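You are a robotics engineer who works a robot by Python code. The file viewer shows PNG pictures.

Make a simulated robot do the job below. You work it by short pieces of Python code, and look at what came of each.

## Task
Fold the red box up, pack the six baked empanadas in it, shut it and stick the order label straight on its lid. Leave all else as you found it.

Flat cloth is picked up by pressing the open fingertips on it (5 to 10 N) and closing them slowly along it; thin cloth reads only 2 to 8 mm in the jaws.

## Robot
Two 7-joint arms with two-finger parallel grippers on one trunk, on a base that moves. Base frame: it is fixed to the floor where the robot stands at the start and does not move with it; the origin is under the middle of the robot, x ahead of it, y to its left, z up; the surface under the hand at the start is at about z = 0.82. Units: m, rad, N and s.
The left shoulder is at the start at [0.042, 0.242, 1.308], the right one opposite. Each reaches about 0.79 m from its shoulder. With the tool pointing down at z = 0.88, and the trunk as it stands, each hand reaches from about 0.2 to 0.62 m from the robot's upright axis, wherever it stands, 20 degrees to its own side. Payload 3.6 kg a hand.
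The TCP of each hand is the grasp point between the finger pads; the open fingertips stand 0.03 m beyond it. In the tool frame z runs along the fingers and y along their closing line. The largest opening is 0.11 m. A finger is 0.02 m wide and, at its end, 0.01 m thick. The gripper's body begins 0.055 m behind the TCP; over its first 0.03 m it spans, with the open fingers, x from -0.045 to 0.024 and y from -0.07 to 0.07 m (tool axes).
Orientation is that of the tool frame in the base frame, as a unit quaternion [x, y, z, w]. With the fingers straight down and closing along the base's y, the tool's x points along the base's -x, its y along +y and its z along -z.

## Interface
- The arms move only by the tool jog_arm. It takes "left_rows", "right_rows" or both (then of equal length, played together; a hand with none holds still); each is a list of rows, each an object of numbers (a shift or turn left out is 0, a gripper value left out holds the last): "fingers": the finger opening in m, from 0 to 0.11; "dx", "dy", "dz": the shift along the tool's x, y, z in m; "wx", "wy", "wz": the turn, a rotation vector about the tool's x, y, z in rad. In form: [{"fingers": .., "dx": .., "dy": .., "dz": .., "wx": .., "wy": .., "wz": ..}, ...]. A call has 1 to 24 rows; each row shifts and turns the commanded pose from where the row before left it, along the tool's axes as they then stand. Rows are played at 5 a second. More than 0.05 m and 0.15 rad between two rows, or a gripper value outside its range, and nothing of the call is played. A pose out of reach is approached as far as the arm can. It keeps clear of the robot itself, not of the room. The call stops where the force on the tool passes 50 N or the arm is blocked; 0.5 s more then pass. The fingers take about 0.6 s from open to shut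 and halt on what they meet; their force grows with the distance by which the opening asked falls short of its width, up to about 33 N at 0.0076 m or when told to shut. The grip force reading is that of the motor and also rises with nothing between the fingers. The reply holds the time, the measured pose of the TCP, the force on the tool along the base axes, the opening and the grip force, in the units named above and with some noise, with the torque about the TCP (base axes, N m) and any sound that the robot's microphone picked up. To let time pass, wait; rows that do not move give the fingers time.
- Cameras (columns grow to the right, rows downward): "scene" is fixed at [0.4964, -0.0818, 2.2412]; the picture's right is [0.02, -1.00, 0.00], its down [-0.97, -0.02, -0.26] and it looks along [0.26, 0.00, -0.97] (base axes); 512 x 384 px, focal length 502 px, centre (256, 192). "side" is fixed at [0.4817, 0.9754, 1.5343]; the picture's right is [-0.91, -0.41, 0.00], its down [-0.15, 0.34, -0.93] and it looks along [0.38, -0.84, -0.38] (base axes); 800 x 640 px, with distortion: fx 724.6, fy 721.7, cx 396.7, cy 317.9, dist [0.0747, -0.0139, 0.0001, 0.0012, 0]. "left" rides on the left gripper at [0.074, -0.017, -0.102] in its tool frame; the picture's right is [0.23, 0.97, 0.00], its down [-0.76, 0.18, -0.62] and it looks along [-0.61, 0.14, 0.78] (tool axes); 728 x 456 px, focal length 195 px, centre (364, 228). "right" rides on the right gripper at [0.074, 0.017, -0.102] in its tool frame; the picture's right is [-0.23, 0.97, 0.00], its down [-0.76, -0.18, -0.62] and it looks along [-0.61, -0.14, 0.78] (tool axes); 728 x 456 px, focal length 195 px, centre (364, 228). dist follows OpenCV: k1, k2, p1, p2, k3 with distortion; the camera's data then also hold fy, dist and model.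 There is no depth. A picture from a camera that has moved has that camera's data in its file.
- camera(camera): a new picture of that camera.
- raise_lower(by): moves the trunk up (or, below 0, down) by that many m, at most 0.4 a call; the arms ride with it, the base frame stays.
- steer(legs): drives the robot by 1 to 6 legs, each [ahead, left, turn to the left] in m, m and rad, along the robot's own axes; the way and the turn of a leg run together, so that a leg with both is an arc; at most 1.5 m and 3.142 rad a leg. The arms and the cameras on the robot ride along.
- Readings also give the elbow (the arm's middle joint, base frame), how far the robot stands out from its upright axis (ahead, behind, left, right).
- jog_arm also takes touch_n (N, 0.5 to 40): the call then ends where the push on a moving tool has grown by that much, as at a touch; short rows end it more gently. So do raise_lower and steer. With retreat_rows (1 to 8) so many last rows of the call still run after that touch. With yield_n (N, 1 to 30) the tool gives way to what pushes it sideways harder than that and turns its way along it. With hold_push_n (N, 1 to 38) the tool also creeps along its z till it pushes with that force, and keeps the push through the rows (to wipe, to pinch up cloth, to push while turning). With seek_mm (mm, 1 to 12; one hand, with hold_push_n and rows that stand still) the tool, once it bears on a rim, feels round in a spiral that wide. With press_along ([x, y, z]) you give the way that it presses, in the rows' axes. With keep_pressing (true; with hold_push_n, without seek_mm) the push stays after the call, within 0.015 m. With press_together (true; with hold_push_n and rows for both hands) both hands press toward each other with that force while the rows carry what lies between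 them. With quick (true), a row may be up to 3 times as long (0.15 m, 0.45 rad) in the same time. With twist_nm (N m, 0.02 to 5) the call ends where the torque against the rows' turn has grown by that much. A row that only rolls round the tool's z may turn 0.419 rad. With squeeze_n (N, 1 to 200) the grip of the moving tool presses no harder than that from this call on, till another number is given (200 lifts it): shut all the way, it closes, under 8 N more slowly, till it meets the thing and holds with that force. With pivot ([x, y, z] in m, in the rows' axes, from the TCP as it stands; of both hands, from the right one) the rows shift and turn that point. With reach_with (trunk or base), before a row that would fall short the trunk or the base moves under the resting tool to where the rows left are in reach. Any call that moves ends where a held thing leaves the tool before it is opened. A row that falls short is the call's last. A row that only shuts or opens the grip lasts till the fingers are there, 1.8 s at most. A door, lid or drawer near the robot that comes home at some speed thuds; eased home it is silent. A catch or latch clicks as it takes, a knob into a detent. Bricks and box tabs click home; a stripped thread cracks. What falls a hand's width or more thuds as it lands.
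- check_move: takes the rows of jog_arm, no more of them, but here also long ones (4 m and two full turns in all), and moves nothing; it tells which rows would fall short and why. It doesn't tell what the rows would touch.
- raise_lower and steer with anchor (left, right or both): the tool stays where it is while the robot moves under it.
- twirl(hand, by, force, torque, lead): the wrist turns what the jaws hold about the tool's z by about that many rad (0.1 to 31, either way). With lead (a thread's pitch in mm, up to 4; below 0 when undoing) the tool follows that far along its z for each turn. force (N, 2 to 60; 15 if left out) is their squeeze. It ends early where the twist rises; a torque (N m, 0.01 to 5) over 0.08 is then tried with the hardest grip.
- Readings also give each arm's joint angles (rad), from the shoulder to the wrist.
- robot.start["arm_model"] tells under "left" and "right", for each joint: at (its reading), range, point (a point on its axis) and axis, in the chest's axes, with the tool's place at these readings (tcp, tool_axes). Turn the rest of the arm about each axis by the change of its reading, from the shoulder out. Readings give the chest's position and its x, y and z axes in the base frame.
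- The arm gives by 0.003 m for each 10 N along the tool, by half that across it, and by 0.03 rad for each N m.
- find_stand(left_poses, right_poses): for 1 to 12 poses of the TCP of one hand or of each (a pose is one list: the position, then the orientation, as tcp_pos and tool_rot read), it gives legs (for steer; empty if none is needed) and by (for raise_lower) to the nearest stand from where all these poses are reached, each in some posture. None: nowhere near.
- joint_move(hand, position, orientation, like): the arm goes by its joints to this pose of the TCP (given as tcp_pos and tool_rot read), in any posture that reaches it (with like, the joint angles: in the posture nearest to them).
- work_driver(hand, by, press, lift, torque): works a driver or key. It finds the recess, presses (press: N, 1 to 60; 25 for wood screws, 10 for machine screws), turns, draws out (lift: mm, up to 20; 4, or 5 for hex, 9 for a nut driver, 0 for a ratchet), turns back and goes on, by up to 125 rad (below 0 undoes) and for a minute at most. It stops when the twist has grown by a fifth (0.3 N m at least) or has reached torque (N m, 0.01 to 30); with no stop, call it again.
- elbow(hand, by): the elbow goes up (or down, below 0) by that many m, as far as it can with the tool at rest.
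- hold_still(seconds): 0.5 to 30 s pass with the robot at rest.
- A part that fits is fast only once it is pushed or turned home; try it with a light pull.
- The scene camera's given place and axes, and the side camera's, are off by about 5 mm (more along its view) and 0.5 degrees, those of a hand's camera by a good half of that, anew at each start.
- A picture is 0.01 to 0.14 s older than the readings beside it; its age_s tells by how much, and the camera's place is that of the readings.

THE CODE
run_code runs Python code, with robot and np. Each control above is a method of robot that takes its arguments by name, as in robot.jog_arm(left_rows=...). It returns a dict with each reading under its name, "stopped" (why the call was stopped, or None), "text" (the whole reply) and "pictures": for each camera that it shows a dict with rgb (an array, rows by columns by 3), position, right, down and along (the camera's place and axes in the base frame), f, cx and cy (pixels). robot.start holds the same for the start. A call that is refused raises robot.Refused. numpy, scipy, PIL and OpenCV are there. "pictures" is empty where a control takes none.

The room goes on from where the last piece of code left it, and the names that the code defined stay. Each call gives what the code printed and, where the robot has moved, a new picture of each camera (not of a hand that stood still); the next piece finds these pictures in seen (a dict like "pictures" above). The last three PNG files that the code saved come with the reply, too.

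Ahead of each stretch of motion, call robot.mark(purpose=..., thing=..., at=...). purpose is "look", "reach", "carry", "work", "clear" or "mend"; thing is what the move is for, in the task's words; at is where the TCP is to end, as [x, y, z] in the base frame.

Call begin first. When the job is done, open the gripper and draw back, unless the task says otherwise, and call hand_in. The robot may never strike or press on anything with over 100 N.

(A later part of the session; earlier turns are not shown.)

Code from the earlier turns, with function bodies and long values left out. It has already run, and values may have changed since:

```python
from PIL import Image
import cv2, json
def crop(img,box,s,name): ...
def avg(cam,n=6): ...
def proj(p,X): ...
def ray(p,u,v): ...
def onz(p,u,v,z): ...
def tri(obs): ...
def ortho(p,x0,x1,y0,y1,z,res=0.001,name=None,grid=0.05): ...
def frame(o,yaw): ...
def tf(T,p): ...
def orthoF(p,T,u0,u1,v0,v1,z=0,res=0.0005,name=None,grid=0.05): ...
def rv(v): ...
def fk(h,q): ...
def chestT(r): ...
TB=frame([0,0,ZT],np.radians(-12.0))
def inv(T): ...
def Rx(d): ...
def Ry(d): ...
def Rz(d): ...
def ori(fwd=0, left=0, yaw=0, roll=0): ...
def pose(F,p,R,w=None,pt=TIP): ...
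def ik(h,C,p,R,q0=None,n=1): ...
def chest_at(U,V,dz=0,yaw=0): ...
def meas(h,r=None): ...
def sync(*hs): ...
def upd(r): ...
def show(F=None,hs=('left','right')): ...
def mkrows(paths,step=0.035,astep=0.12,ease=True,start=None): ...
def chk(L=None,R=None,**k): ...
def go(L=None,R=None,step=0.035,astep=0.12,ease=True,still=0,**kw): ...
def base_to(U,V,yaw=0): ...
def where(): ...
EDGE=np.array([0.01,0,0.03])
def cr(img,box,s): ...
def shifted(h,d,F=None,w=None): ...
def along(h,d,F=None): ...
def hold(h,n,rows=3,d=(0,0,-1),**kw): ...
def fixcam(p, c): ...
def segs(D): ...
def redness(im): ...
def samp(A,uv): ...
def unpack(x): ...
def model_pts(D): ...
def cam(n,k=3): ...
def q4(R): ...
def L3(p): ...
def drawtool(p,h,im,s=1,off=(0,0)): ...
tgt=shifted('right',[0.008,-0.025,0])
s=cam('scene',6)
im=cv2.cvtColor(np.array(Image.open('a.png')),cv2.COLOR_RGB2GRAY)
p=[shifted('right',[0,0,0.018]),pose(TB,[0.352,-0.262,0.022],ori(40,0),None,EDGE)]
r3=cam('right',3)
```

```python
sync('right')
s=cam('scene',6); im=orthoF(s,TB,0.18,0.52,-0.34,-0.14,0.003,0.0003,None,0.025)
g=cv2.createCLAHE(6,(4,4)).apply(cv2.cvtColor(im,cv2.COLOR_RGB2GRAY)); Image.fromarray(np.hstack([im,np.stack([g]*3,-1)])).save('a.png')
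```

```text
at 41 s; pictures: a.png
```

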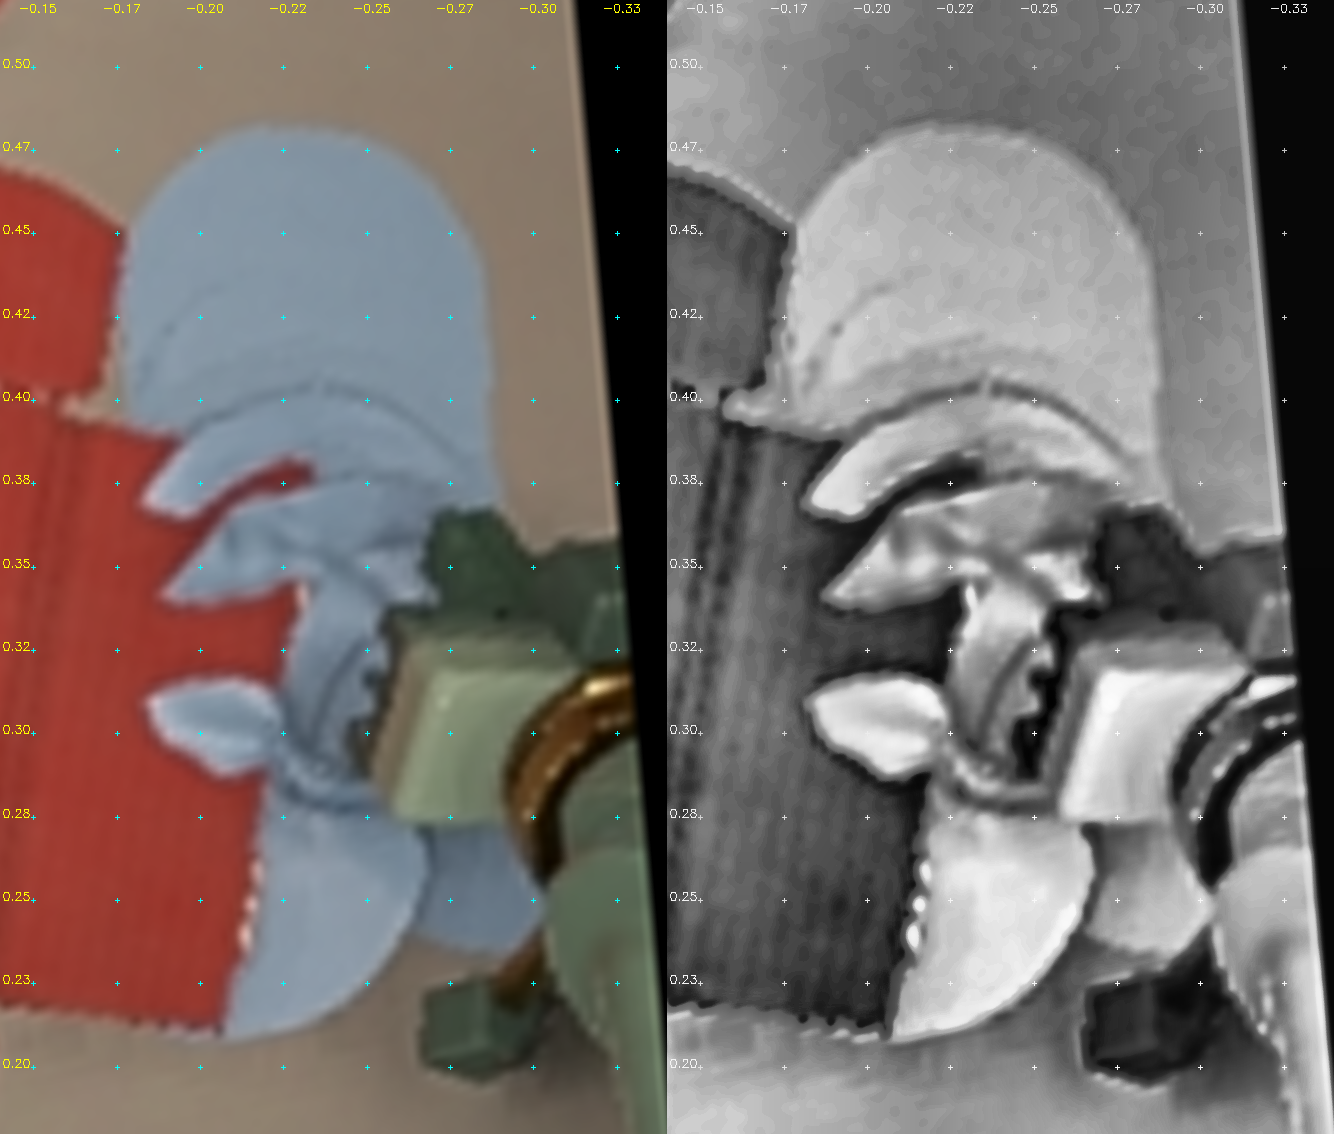

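```python
go(R=[pose(TB,[0.356,-0.259,0.016],ori(40,0),None,EDGE),pose(TB,[0.359,-0.256,0.012],ori(40,0),None,EDGE)],step=0.01)
go(R=[shifted('right',[0,0,-0.016])],step=0.004,ease=False,touch_n=4); hold('right',18,3); show(hs=['right'])
tgt=shifted('right',[0.008,-0.04,0]); robot.mark(purpose='mend',thing='blue film discs',at=L3(tgt[0]))
go(R=[tgt],step=0.003,hold_push_n=18,press_along=along('right',[0,0,-1]),keep_pressing=True); show()
def discs():
    r3=cam('right',3); crop(r3['rgb'],(240,0,600,260),3.3,'a.png')
    s=cam('scene',6); im=orthoF(s,TB,0.18,0.52,-0.34,-0.14,0.003,0.0003,None,0.025)
    g=cv2.createCLAHE(6,(4,4)).apply(cv2.cvtColor(im,cv2.COLOR_RGB2GRAY)); Image.fromarray(np.hstack([im,np.stack([g]*3,-1)])).save('b.png')
discs()
```

```text
right tip [ 0.3679 -0.2549  0.0074] z [ 0.66 -0.   -0.76] err [0. 0. 0.] 0.0 F [-6.3 -0.2 18.3] T [ 0.02 -0.06 -0.01] w 0.0001 g 23.0 q [ 0.78  0.43 -0.5   0.9   0.78 -0.86  0.35]
t 44.2 stopped None ["right joints allow a turn about the tool's z of: [4.538, -4.538]"]
left tip [0.3238 0.1769 0.0071] z [ 0.43 -0.03 -0.9 ] err [-0.   0.5  1.1] 0.005 F [ 0.2 -7.  16.4] T [-0.18 -0.08 -0.19] w 0.0594 g 0.1 q [ 0.85 -0.06 -0.57  0.89  0.55 -1.38  0.84]
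right tip [ 0.3775 -0.293   0.0072] z [ 0.66  0.01 -0.75] err [0. 0. 0.] 0.0 F [-1.4  4.7 18.5] T [ 0.17 -0.15  0.1 ] w 0.0001 g 23.5 q [ 0.86  0.44 -0.49  0.71  0.91 -0.77  0.13]
t 47.7 stopped None ["right joints allow a turn about the tool's z of: [4.363, -3.316]"]
at 48 s; pictures: scene, right, side, a.png, b.png
```

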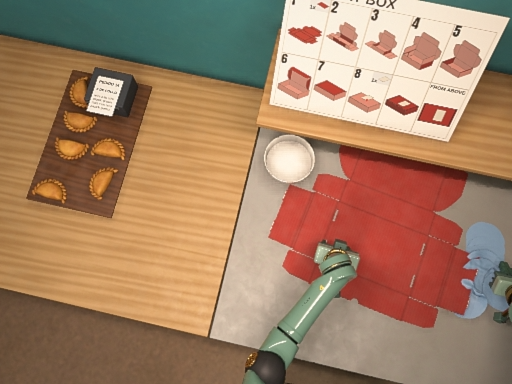

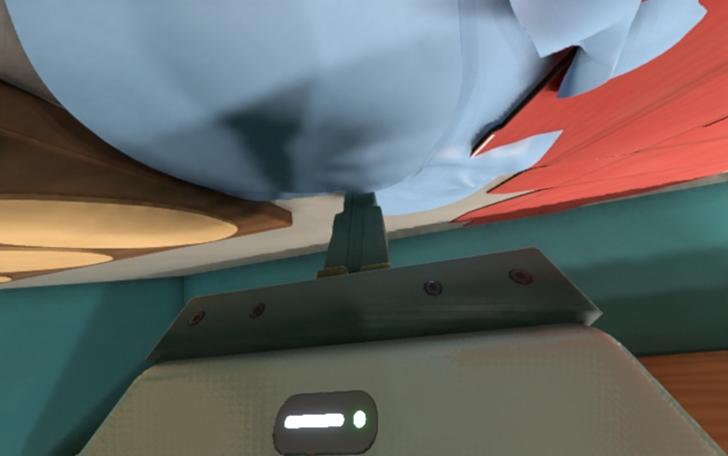

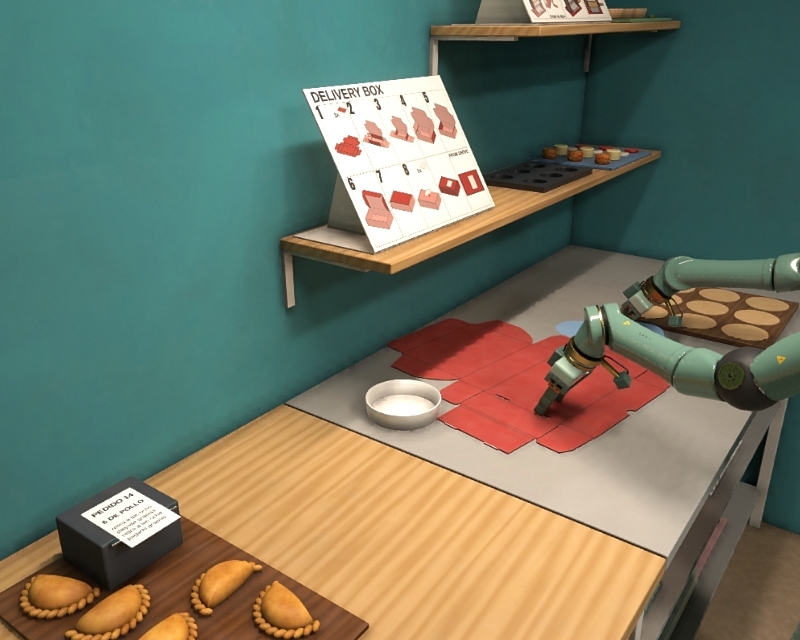

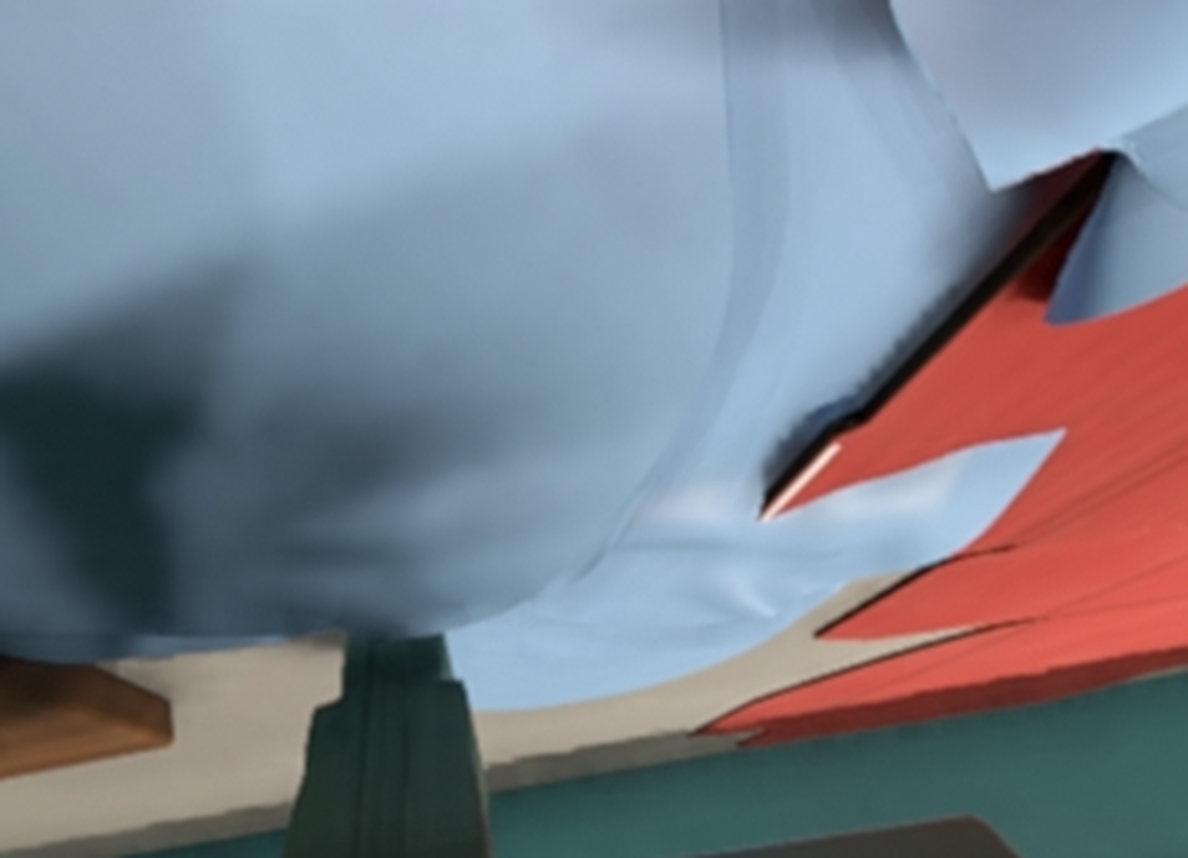

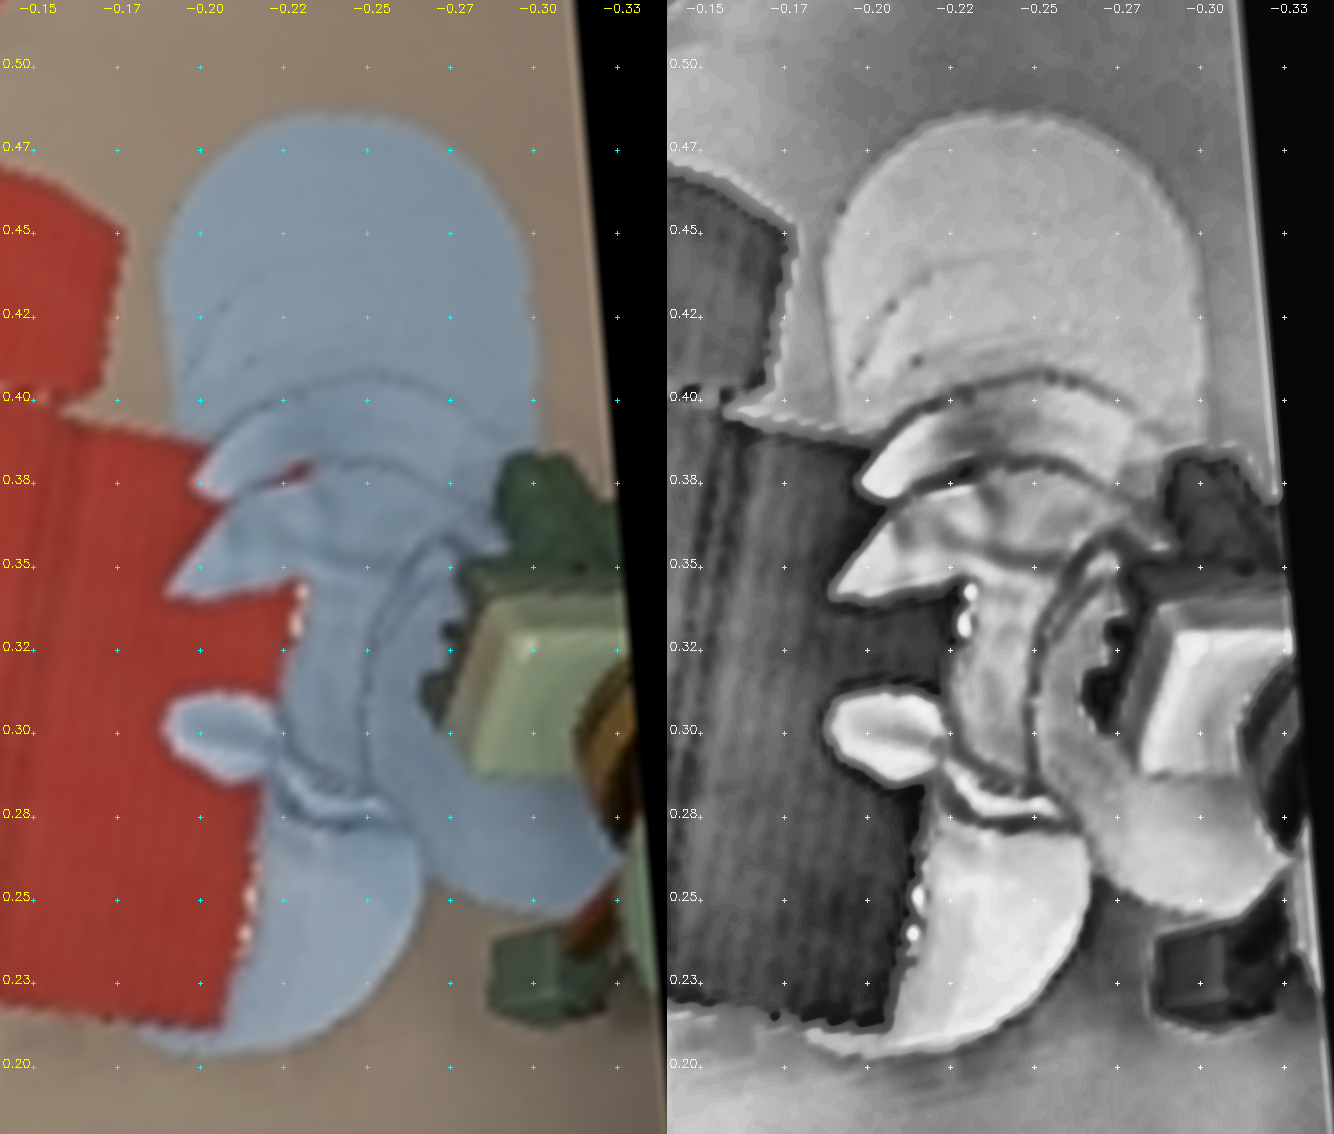

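```python
go(R=[shifted('right',[0.004,0,0.036])],step=0.02); sync('right')
go(R=[pose(TB,[0.362,-0.25,0.022],ori(34,0),None,EDGE),pose(TB,[0.362,-0.247,0.012],ori(34,0),None,EDGE)],step=0.02); show(hs=['right'])
go(R=[shifted('right',[0,0,-0.016])],step=0.004,ease=False,touch_n=4); hold('right',10,3,keep_pressing=True); show(hs=['right'])
discs()
```

```text
right tip [ 0.3671 -0.2447  0.0178] z [ 0.56  0.   -0.83] err [-3.3  2.2  0.1] 0.01 F [0.3 1.4 0.1] T [ 0.06 -0.02  0.04] w 0.0001 g 22.8 q [ 0.86  0.4  -0.51  0.86  0.85 -1.06  0.39]
t 49.9 stopped None ["right joints allow a turn about the tool's z of: [4.014, -3.665]"]
right tip [ 0.3692 -0.2455  0.0057] z [ 0.57  0.   -0.82] err [0. 0. 0.] 0.0 F [-2.4  0.5  9.1] T [ 0.02 -0.05  0.02] w 0.0001 g 23.7 q [ 0.86  0.38 -0.51  0.81  0.84 -1.    0.35]
t 52.1 stopped None ["right joints allow a turn about the tool's z of: [4.014, -3.491]"]
at 52 s; pictures: scene, right, side, a.png, b.png
```

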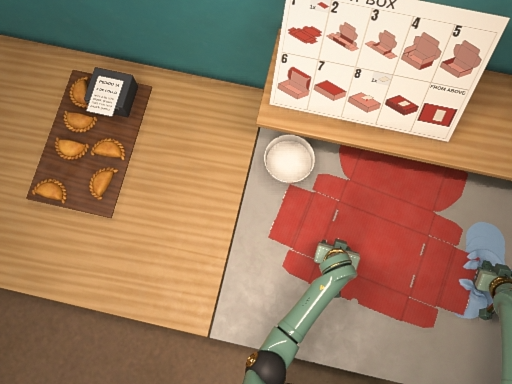

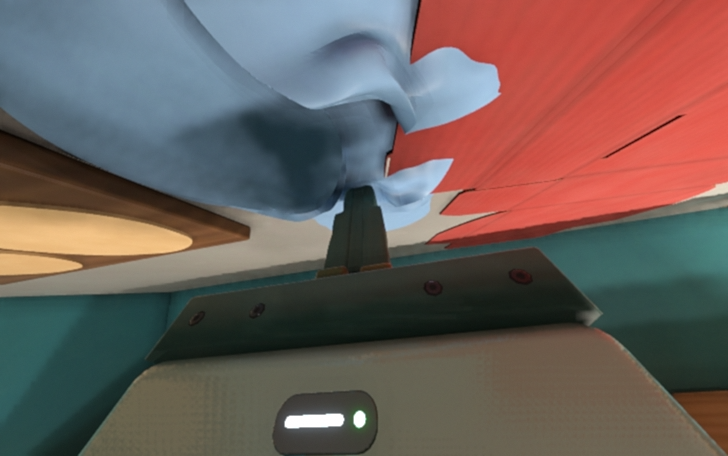

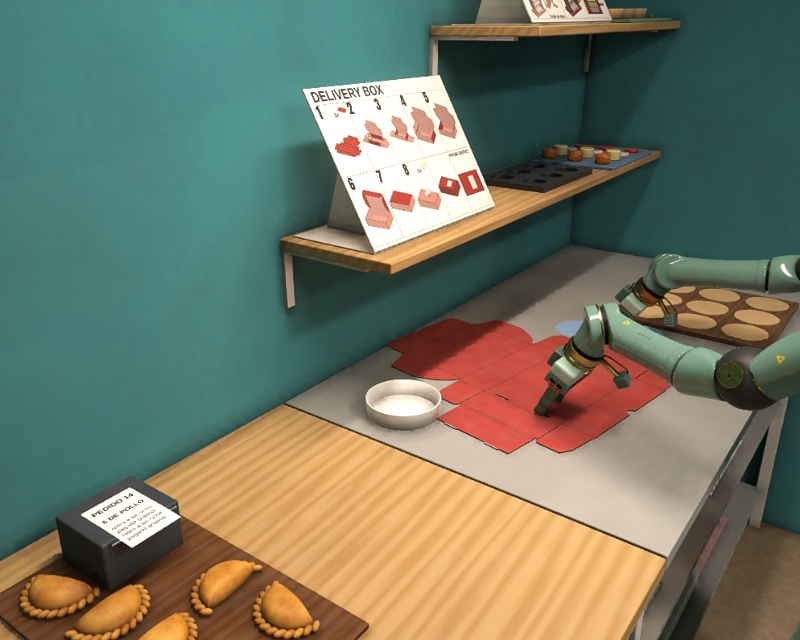

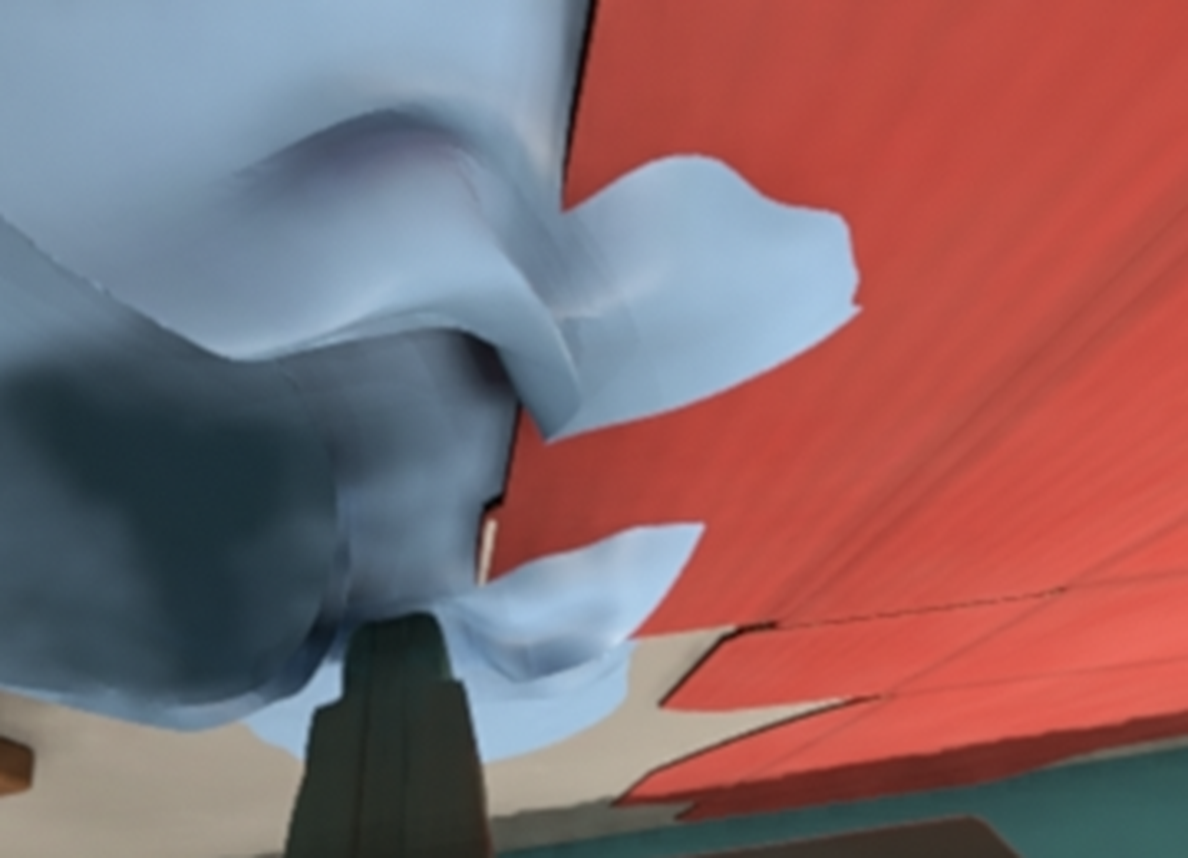

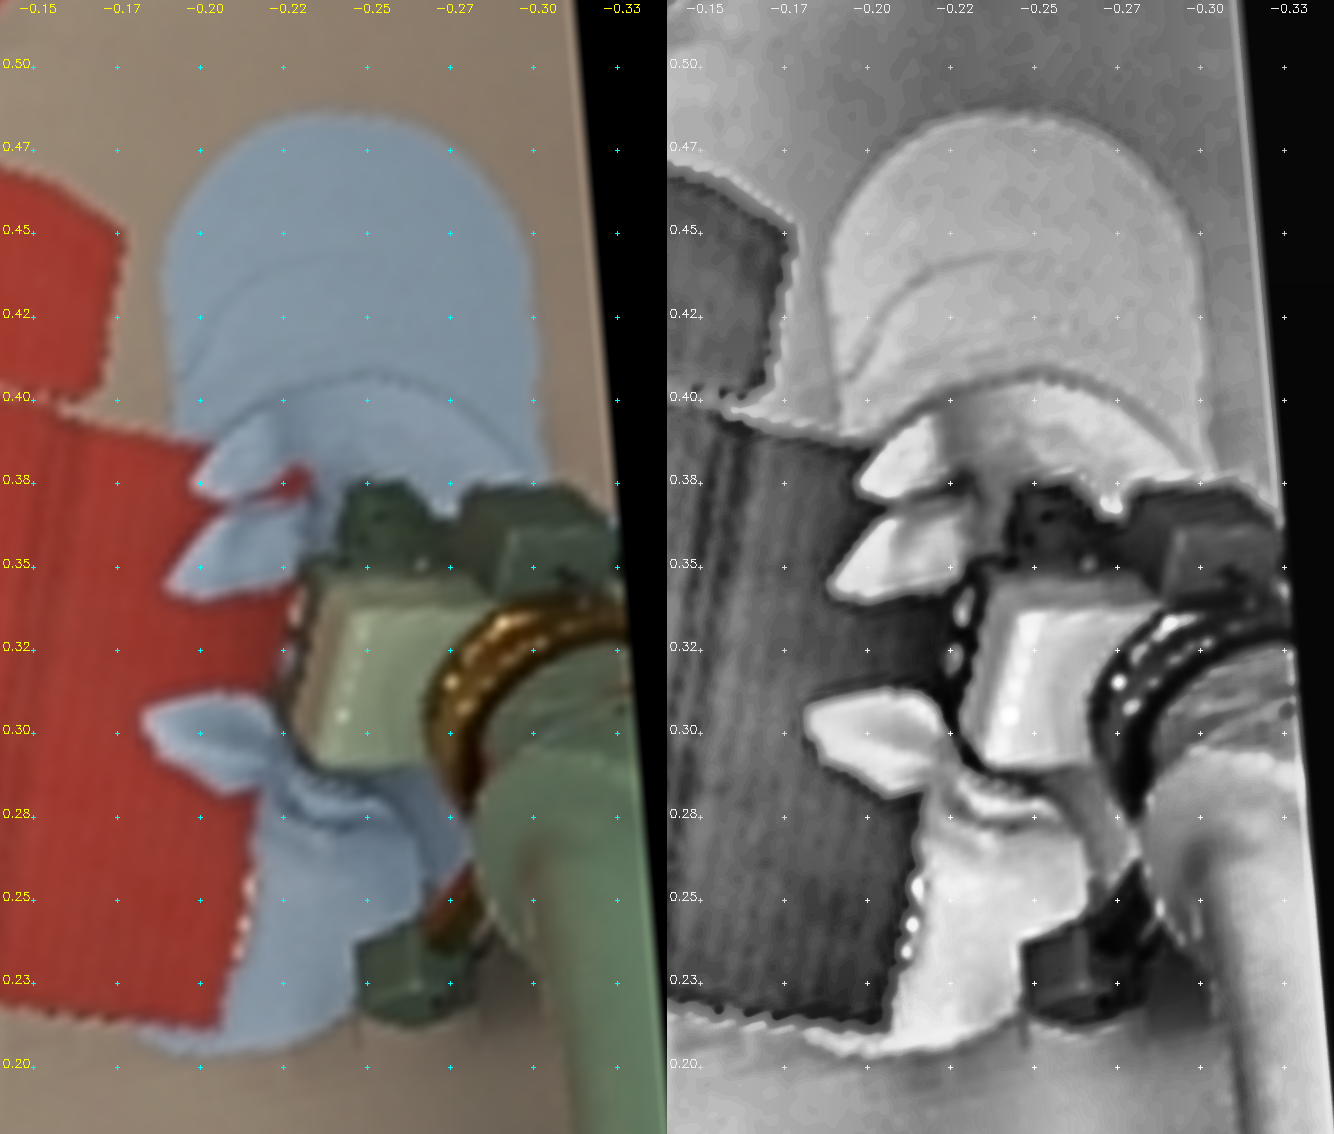

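```python
hold('right',14,2,keep_pressing=True); hold('left',24,3)
tgt=shifted('left',[-0.022,0.036,0]); robot.mark(purpose='mend',thing='red box, out of the blue film discs',at=L3(tgt[0]))
go(L=[tgt],step=0.004,hold_push_n=24,press_along=along('left',[0,0,-1]),keep_pressing=True); show()
discs()
```

```text
left tip [0.3031 0.2105 0.0066] z [ 0.44 -0.03 -0.9 ] err [0. 0. 0.] 0.0 F [ 5.2 -7.6 22. ] T [ 0.01 -0.26 -0.1 ] w 0.06 g 0.1 q [ 0.73  0.04 -0.53  1.13  0.59 -1.48  0.85]
right tip [ 0.3683 -0.2439  0.0073] z [ 0.57  0.01 -0.82] err [-0.9  1.4  1.6] 0.004 F [-2.2  2.  14.1] T [ 0.03 -0.09  0.02] w 0.0001 g 23.5 q [ 0.87  0.38 -0.51  0.8   0.84 -0.99  0.34]
t 56.4 stopped None ["left joints allow a turn about the tool's z of: [4.363, -2.094]"]
at 57 s; pictures: scene, left, side, a.png, b.png
```

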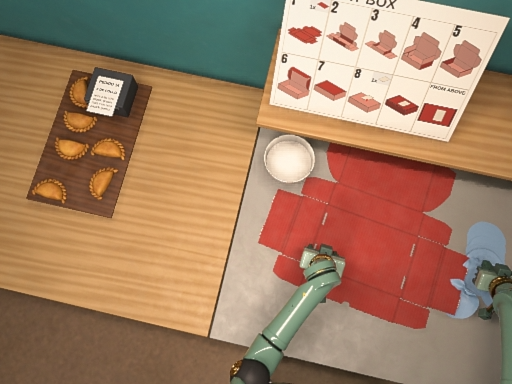

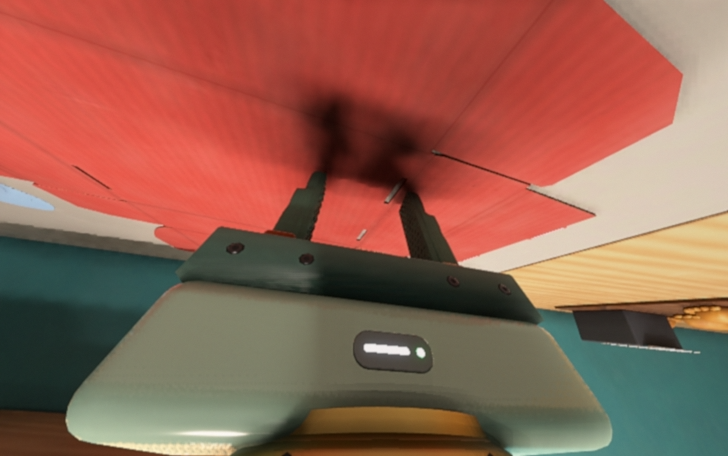

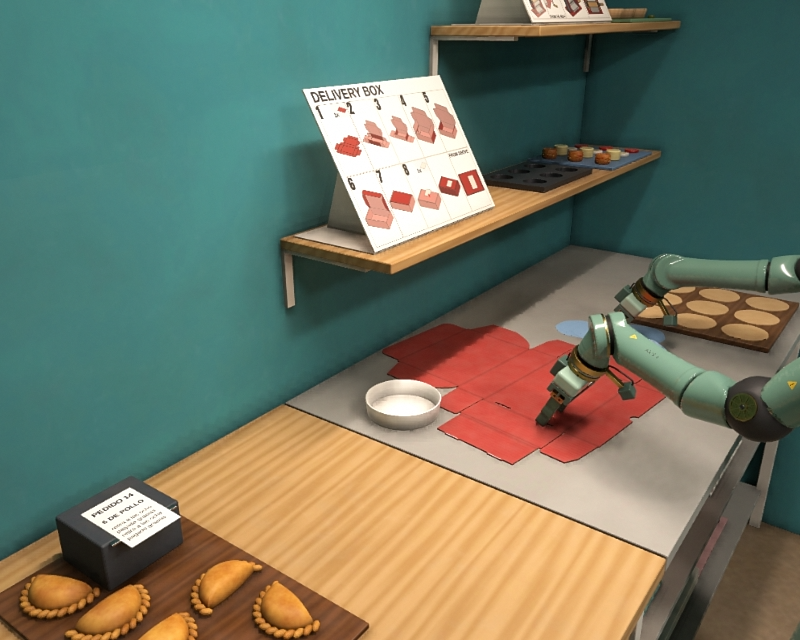

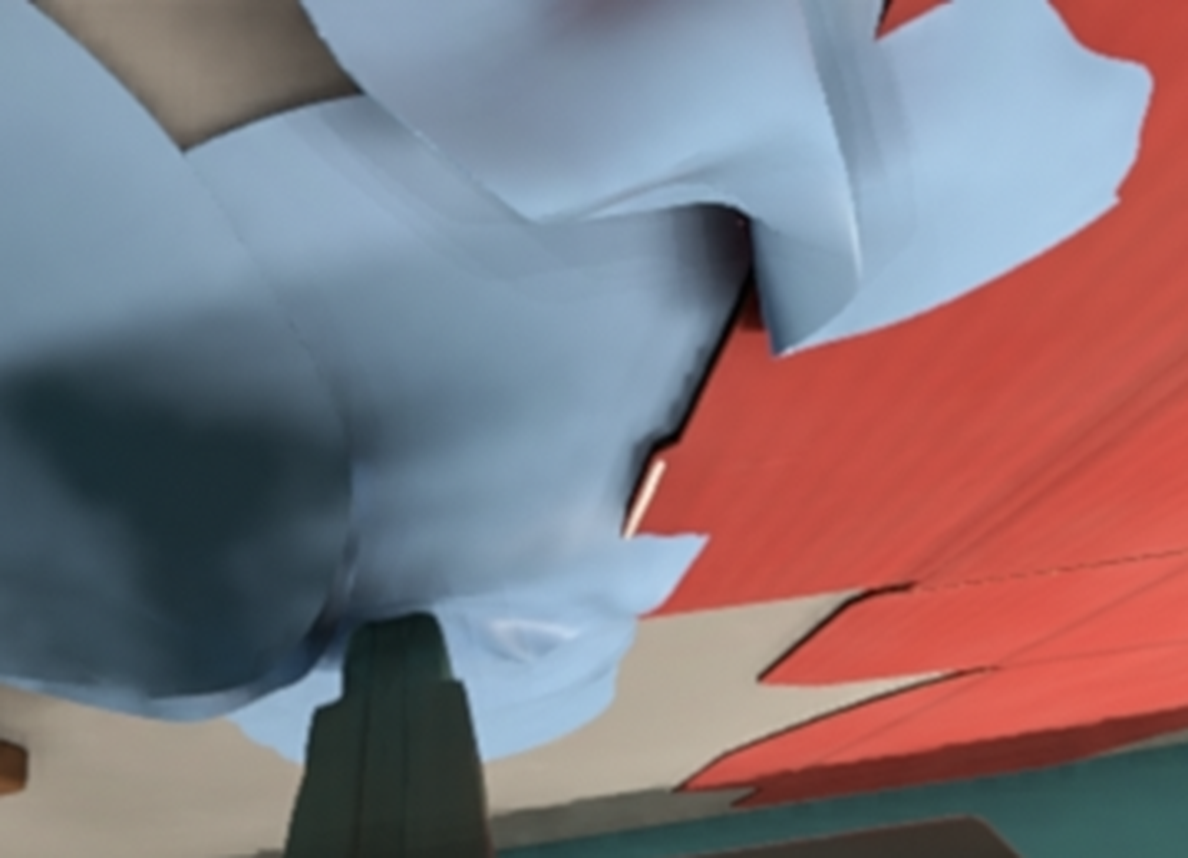

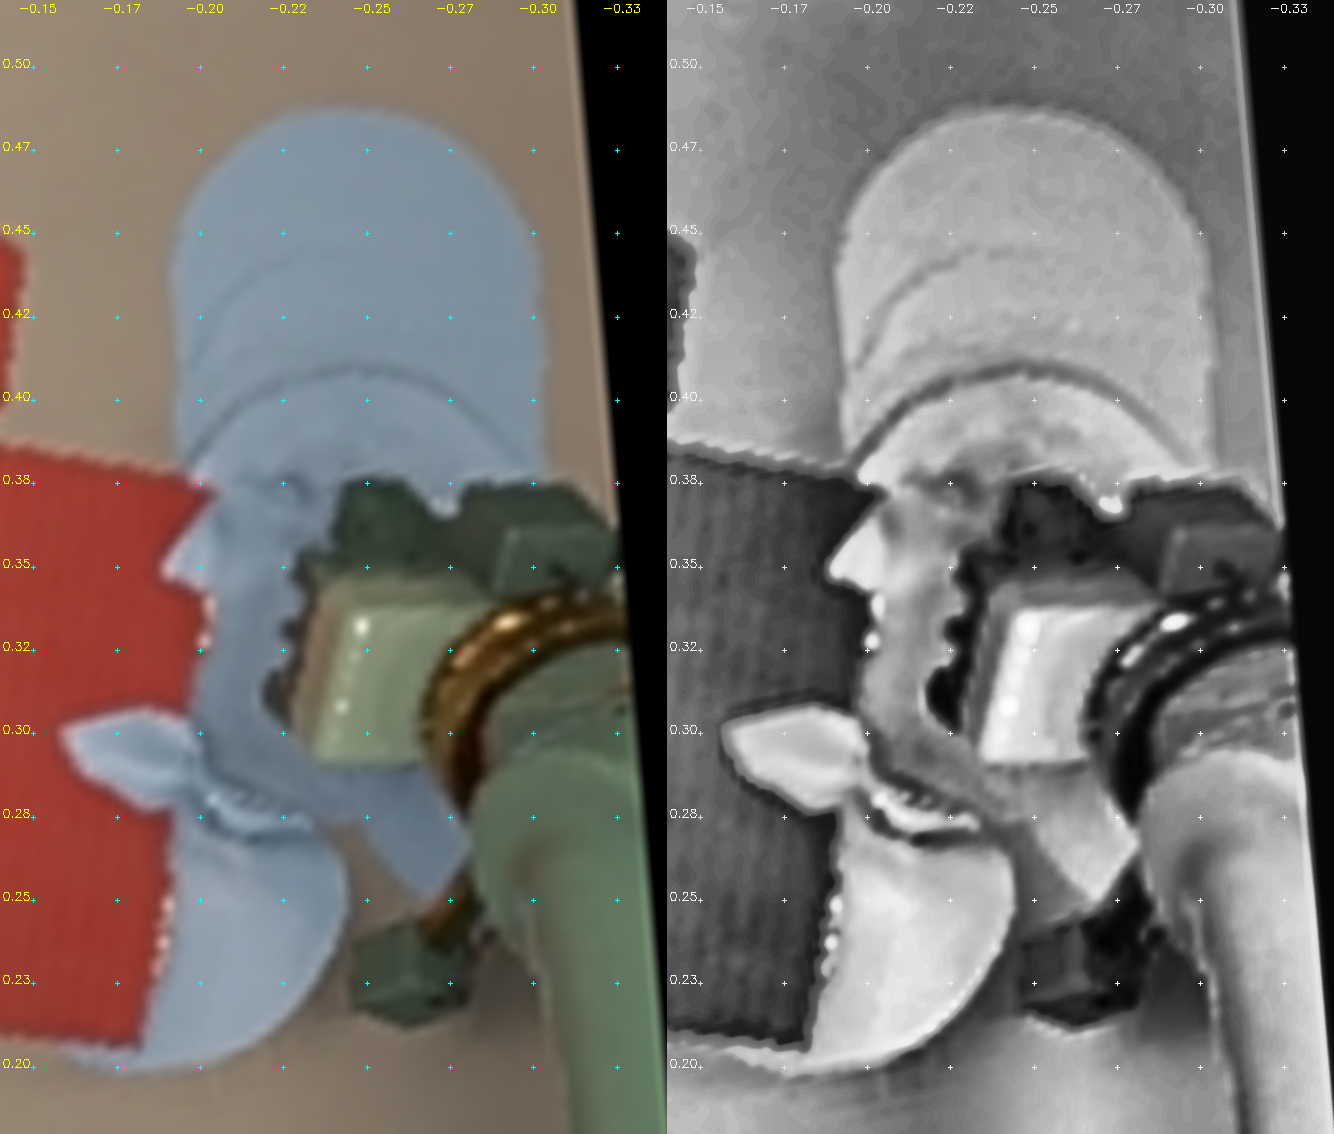

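```python
tgt=shifted('left',[-0.022,0.02,0])
go(L=[tgt],step=0.005,hold_push_n=22,press_along=along('left',[0,0,-1]),keep_pressing=True); show()
discs()
```

```text
left tip [0.282  0.2336 0.0067] z [ 0.44 -0.03 -0.9 ] err [0. 0. 0.] 0.0 F [ 5.5 -6.5 20.4] T [-0.03 -0.3  -0.1 ] w 0.0601 g 0.1 q [ 0.63  0.1  -0.5   1.29  0.62 -1.56  0.86]
right tip [ 0.3683 -0.2439  0.0073] z [ 0.57  0.01 -0.82] err [-0.8  1.5  1.6] 0.003 F [-3.8  2.1 14.4] T [ 0.06 -0.04  0.08] w 0.0001 g 23.0 q [ 0.87  0.38 -0.51  0.8   0.84 -0.99  0.34]
t 58.3 stopped None ["left joints allow a turn about the tool's z of: [4.363, -1.745]"]
at 58 s; pictures: scene, left, side, a.png, b.png
```

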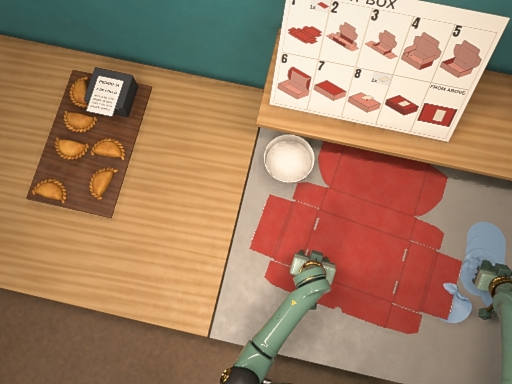

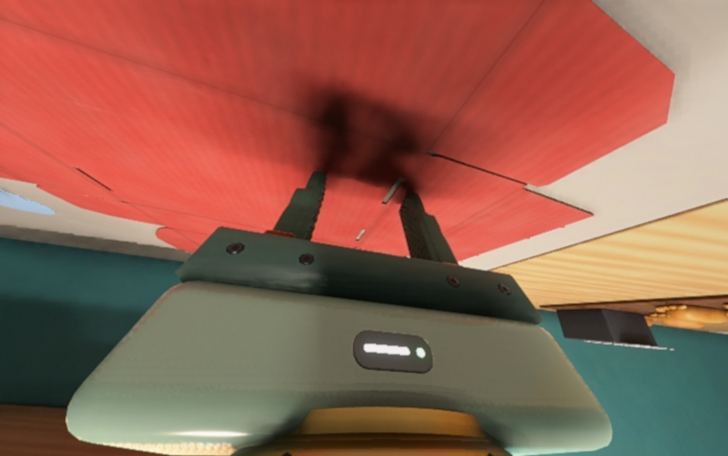

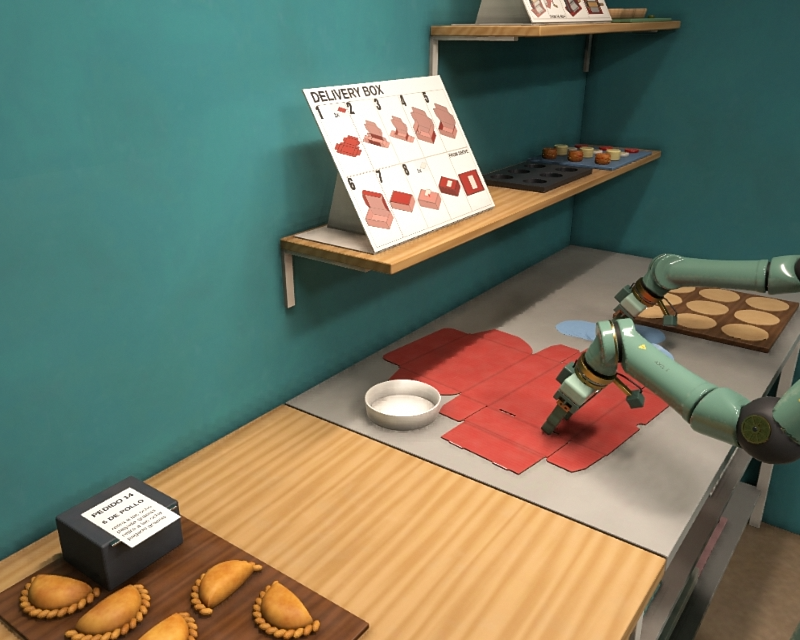

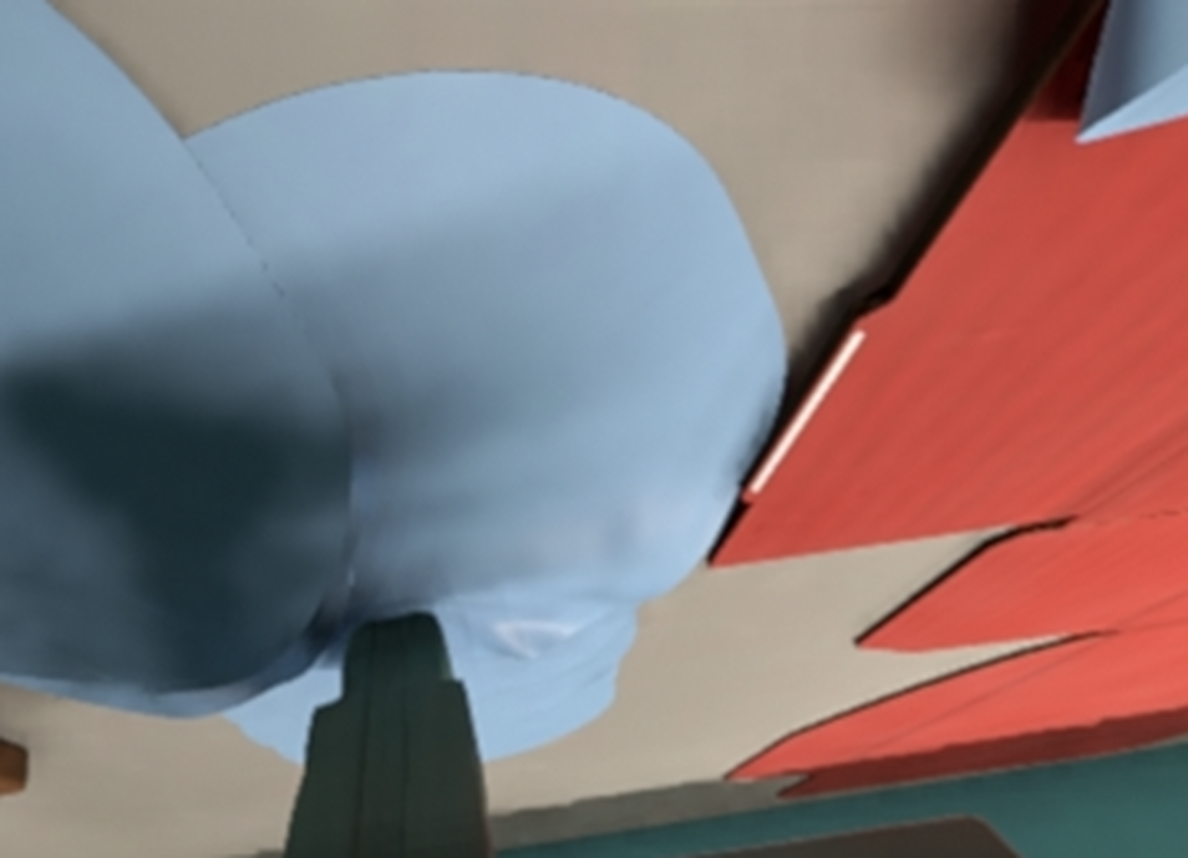

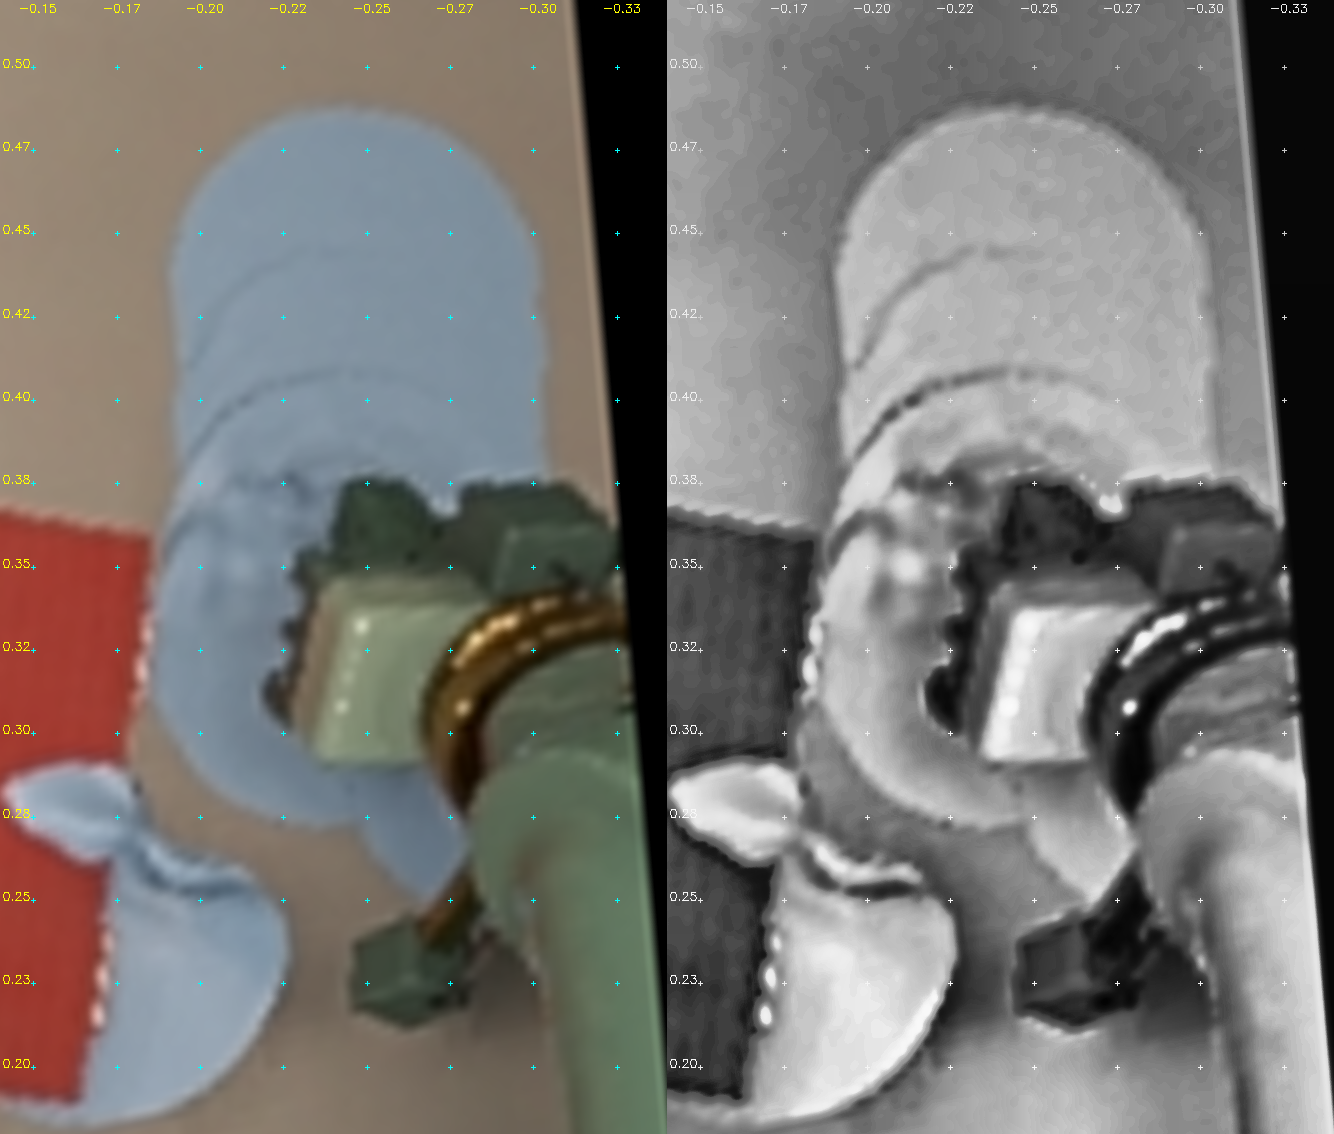

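```python
go(R=[shifted('right',[0.0,0,0.035])],step=0.025); sync('right')
tg=pose(TB,[0.214,-0.196,0.016],ori(3,0))
robot.mark(purpose='mend',thing='last blue film disc',at=L3(tg[0]))
go(R=[pose(TB,[0.25,-0.205,0.045],ori(12,0)),tg],step=0.035); show(hs=['right'])
go(R=[shifted('right',[0,0,-0.02])],step=0.004,ease=False,touch_n=4); hold('right',14,3); show(hs=['right'])
tgt=shifted('right',[0.01,-0.06,0])
go(R=[tgt],step=0.005,hold_push_n=14,press_along=along('right',[0,0,-1]),keep_pressing=True); show()
discs()
```

```text
right tip [ 0.2138 -0.1938  0.0185] z [ 0.05 -0.   -1.  ] err [-0.1  2.3  2.5] 0.003 F [-0.8  0.5  0.1] T [-0.02  0.02  0.01] w 0.0001 g 22.7 q [ 0.7   0.43 -0.46  1.33  1.3  -2.09  1.01]
t 61.1 stopped None ["right joints allow a turn about the tool's z of: [2.967, -4.014]"]
right tip [ 0.2136 -0.1942  0.0013] z [ 0.05 -0.   -1.  ] err [0. 0. 0.] 0.0 F [-0.1  0.1 14.2] T [ 0.03  0.16 -0.03] w 0.0001 g 23.0 q [ 0.69  0.42 -0.47  1.28  1.24 -2.    0.95]
t 63.2 stopped None ["right joints allow a turn about the tool's z of: [2.967, -4.014]"]
left tip [0.2819 0.2336 0.0066] z [ 0.44 -0.03 -0.9 ] err [-0.1  0.1 -0.1] 0.003 F [ 4.  -4.5 20.6] T [-0.04 -0.25 -0.05] w 0.0601 g 0.0 q [ 0.63  0.1  -0.49  1.29  0.62 -1.56  0.86]
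right tip [ 0.2244 -0.2516  0.0014] z [ 0.05  0.   -1.  ] err [0. 0. 0.] 0.0 F [-0.3  2.8 12.3] T [0.12 0.12 0.  ] w 0.0001 g 23.2 q [ 0.73  0.48 -0.43  1.16  1.25 -1.93  0.78]
t 66.4 stopped None ["right joints allow a turn about the tool's z of: [3.491, -3.84]"]
at 66 s; pictures: scene, right, side, a.png, b.png
```

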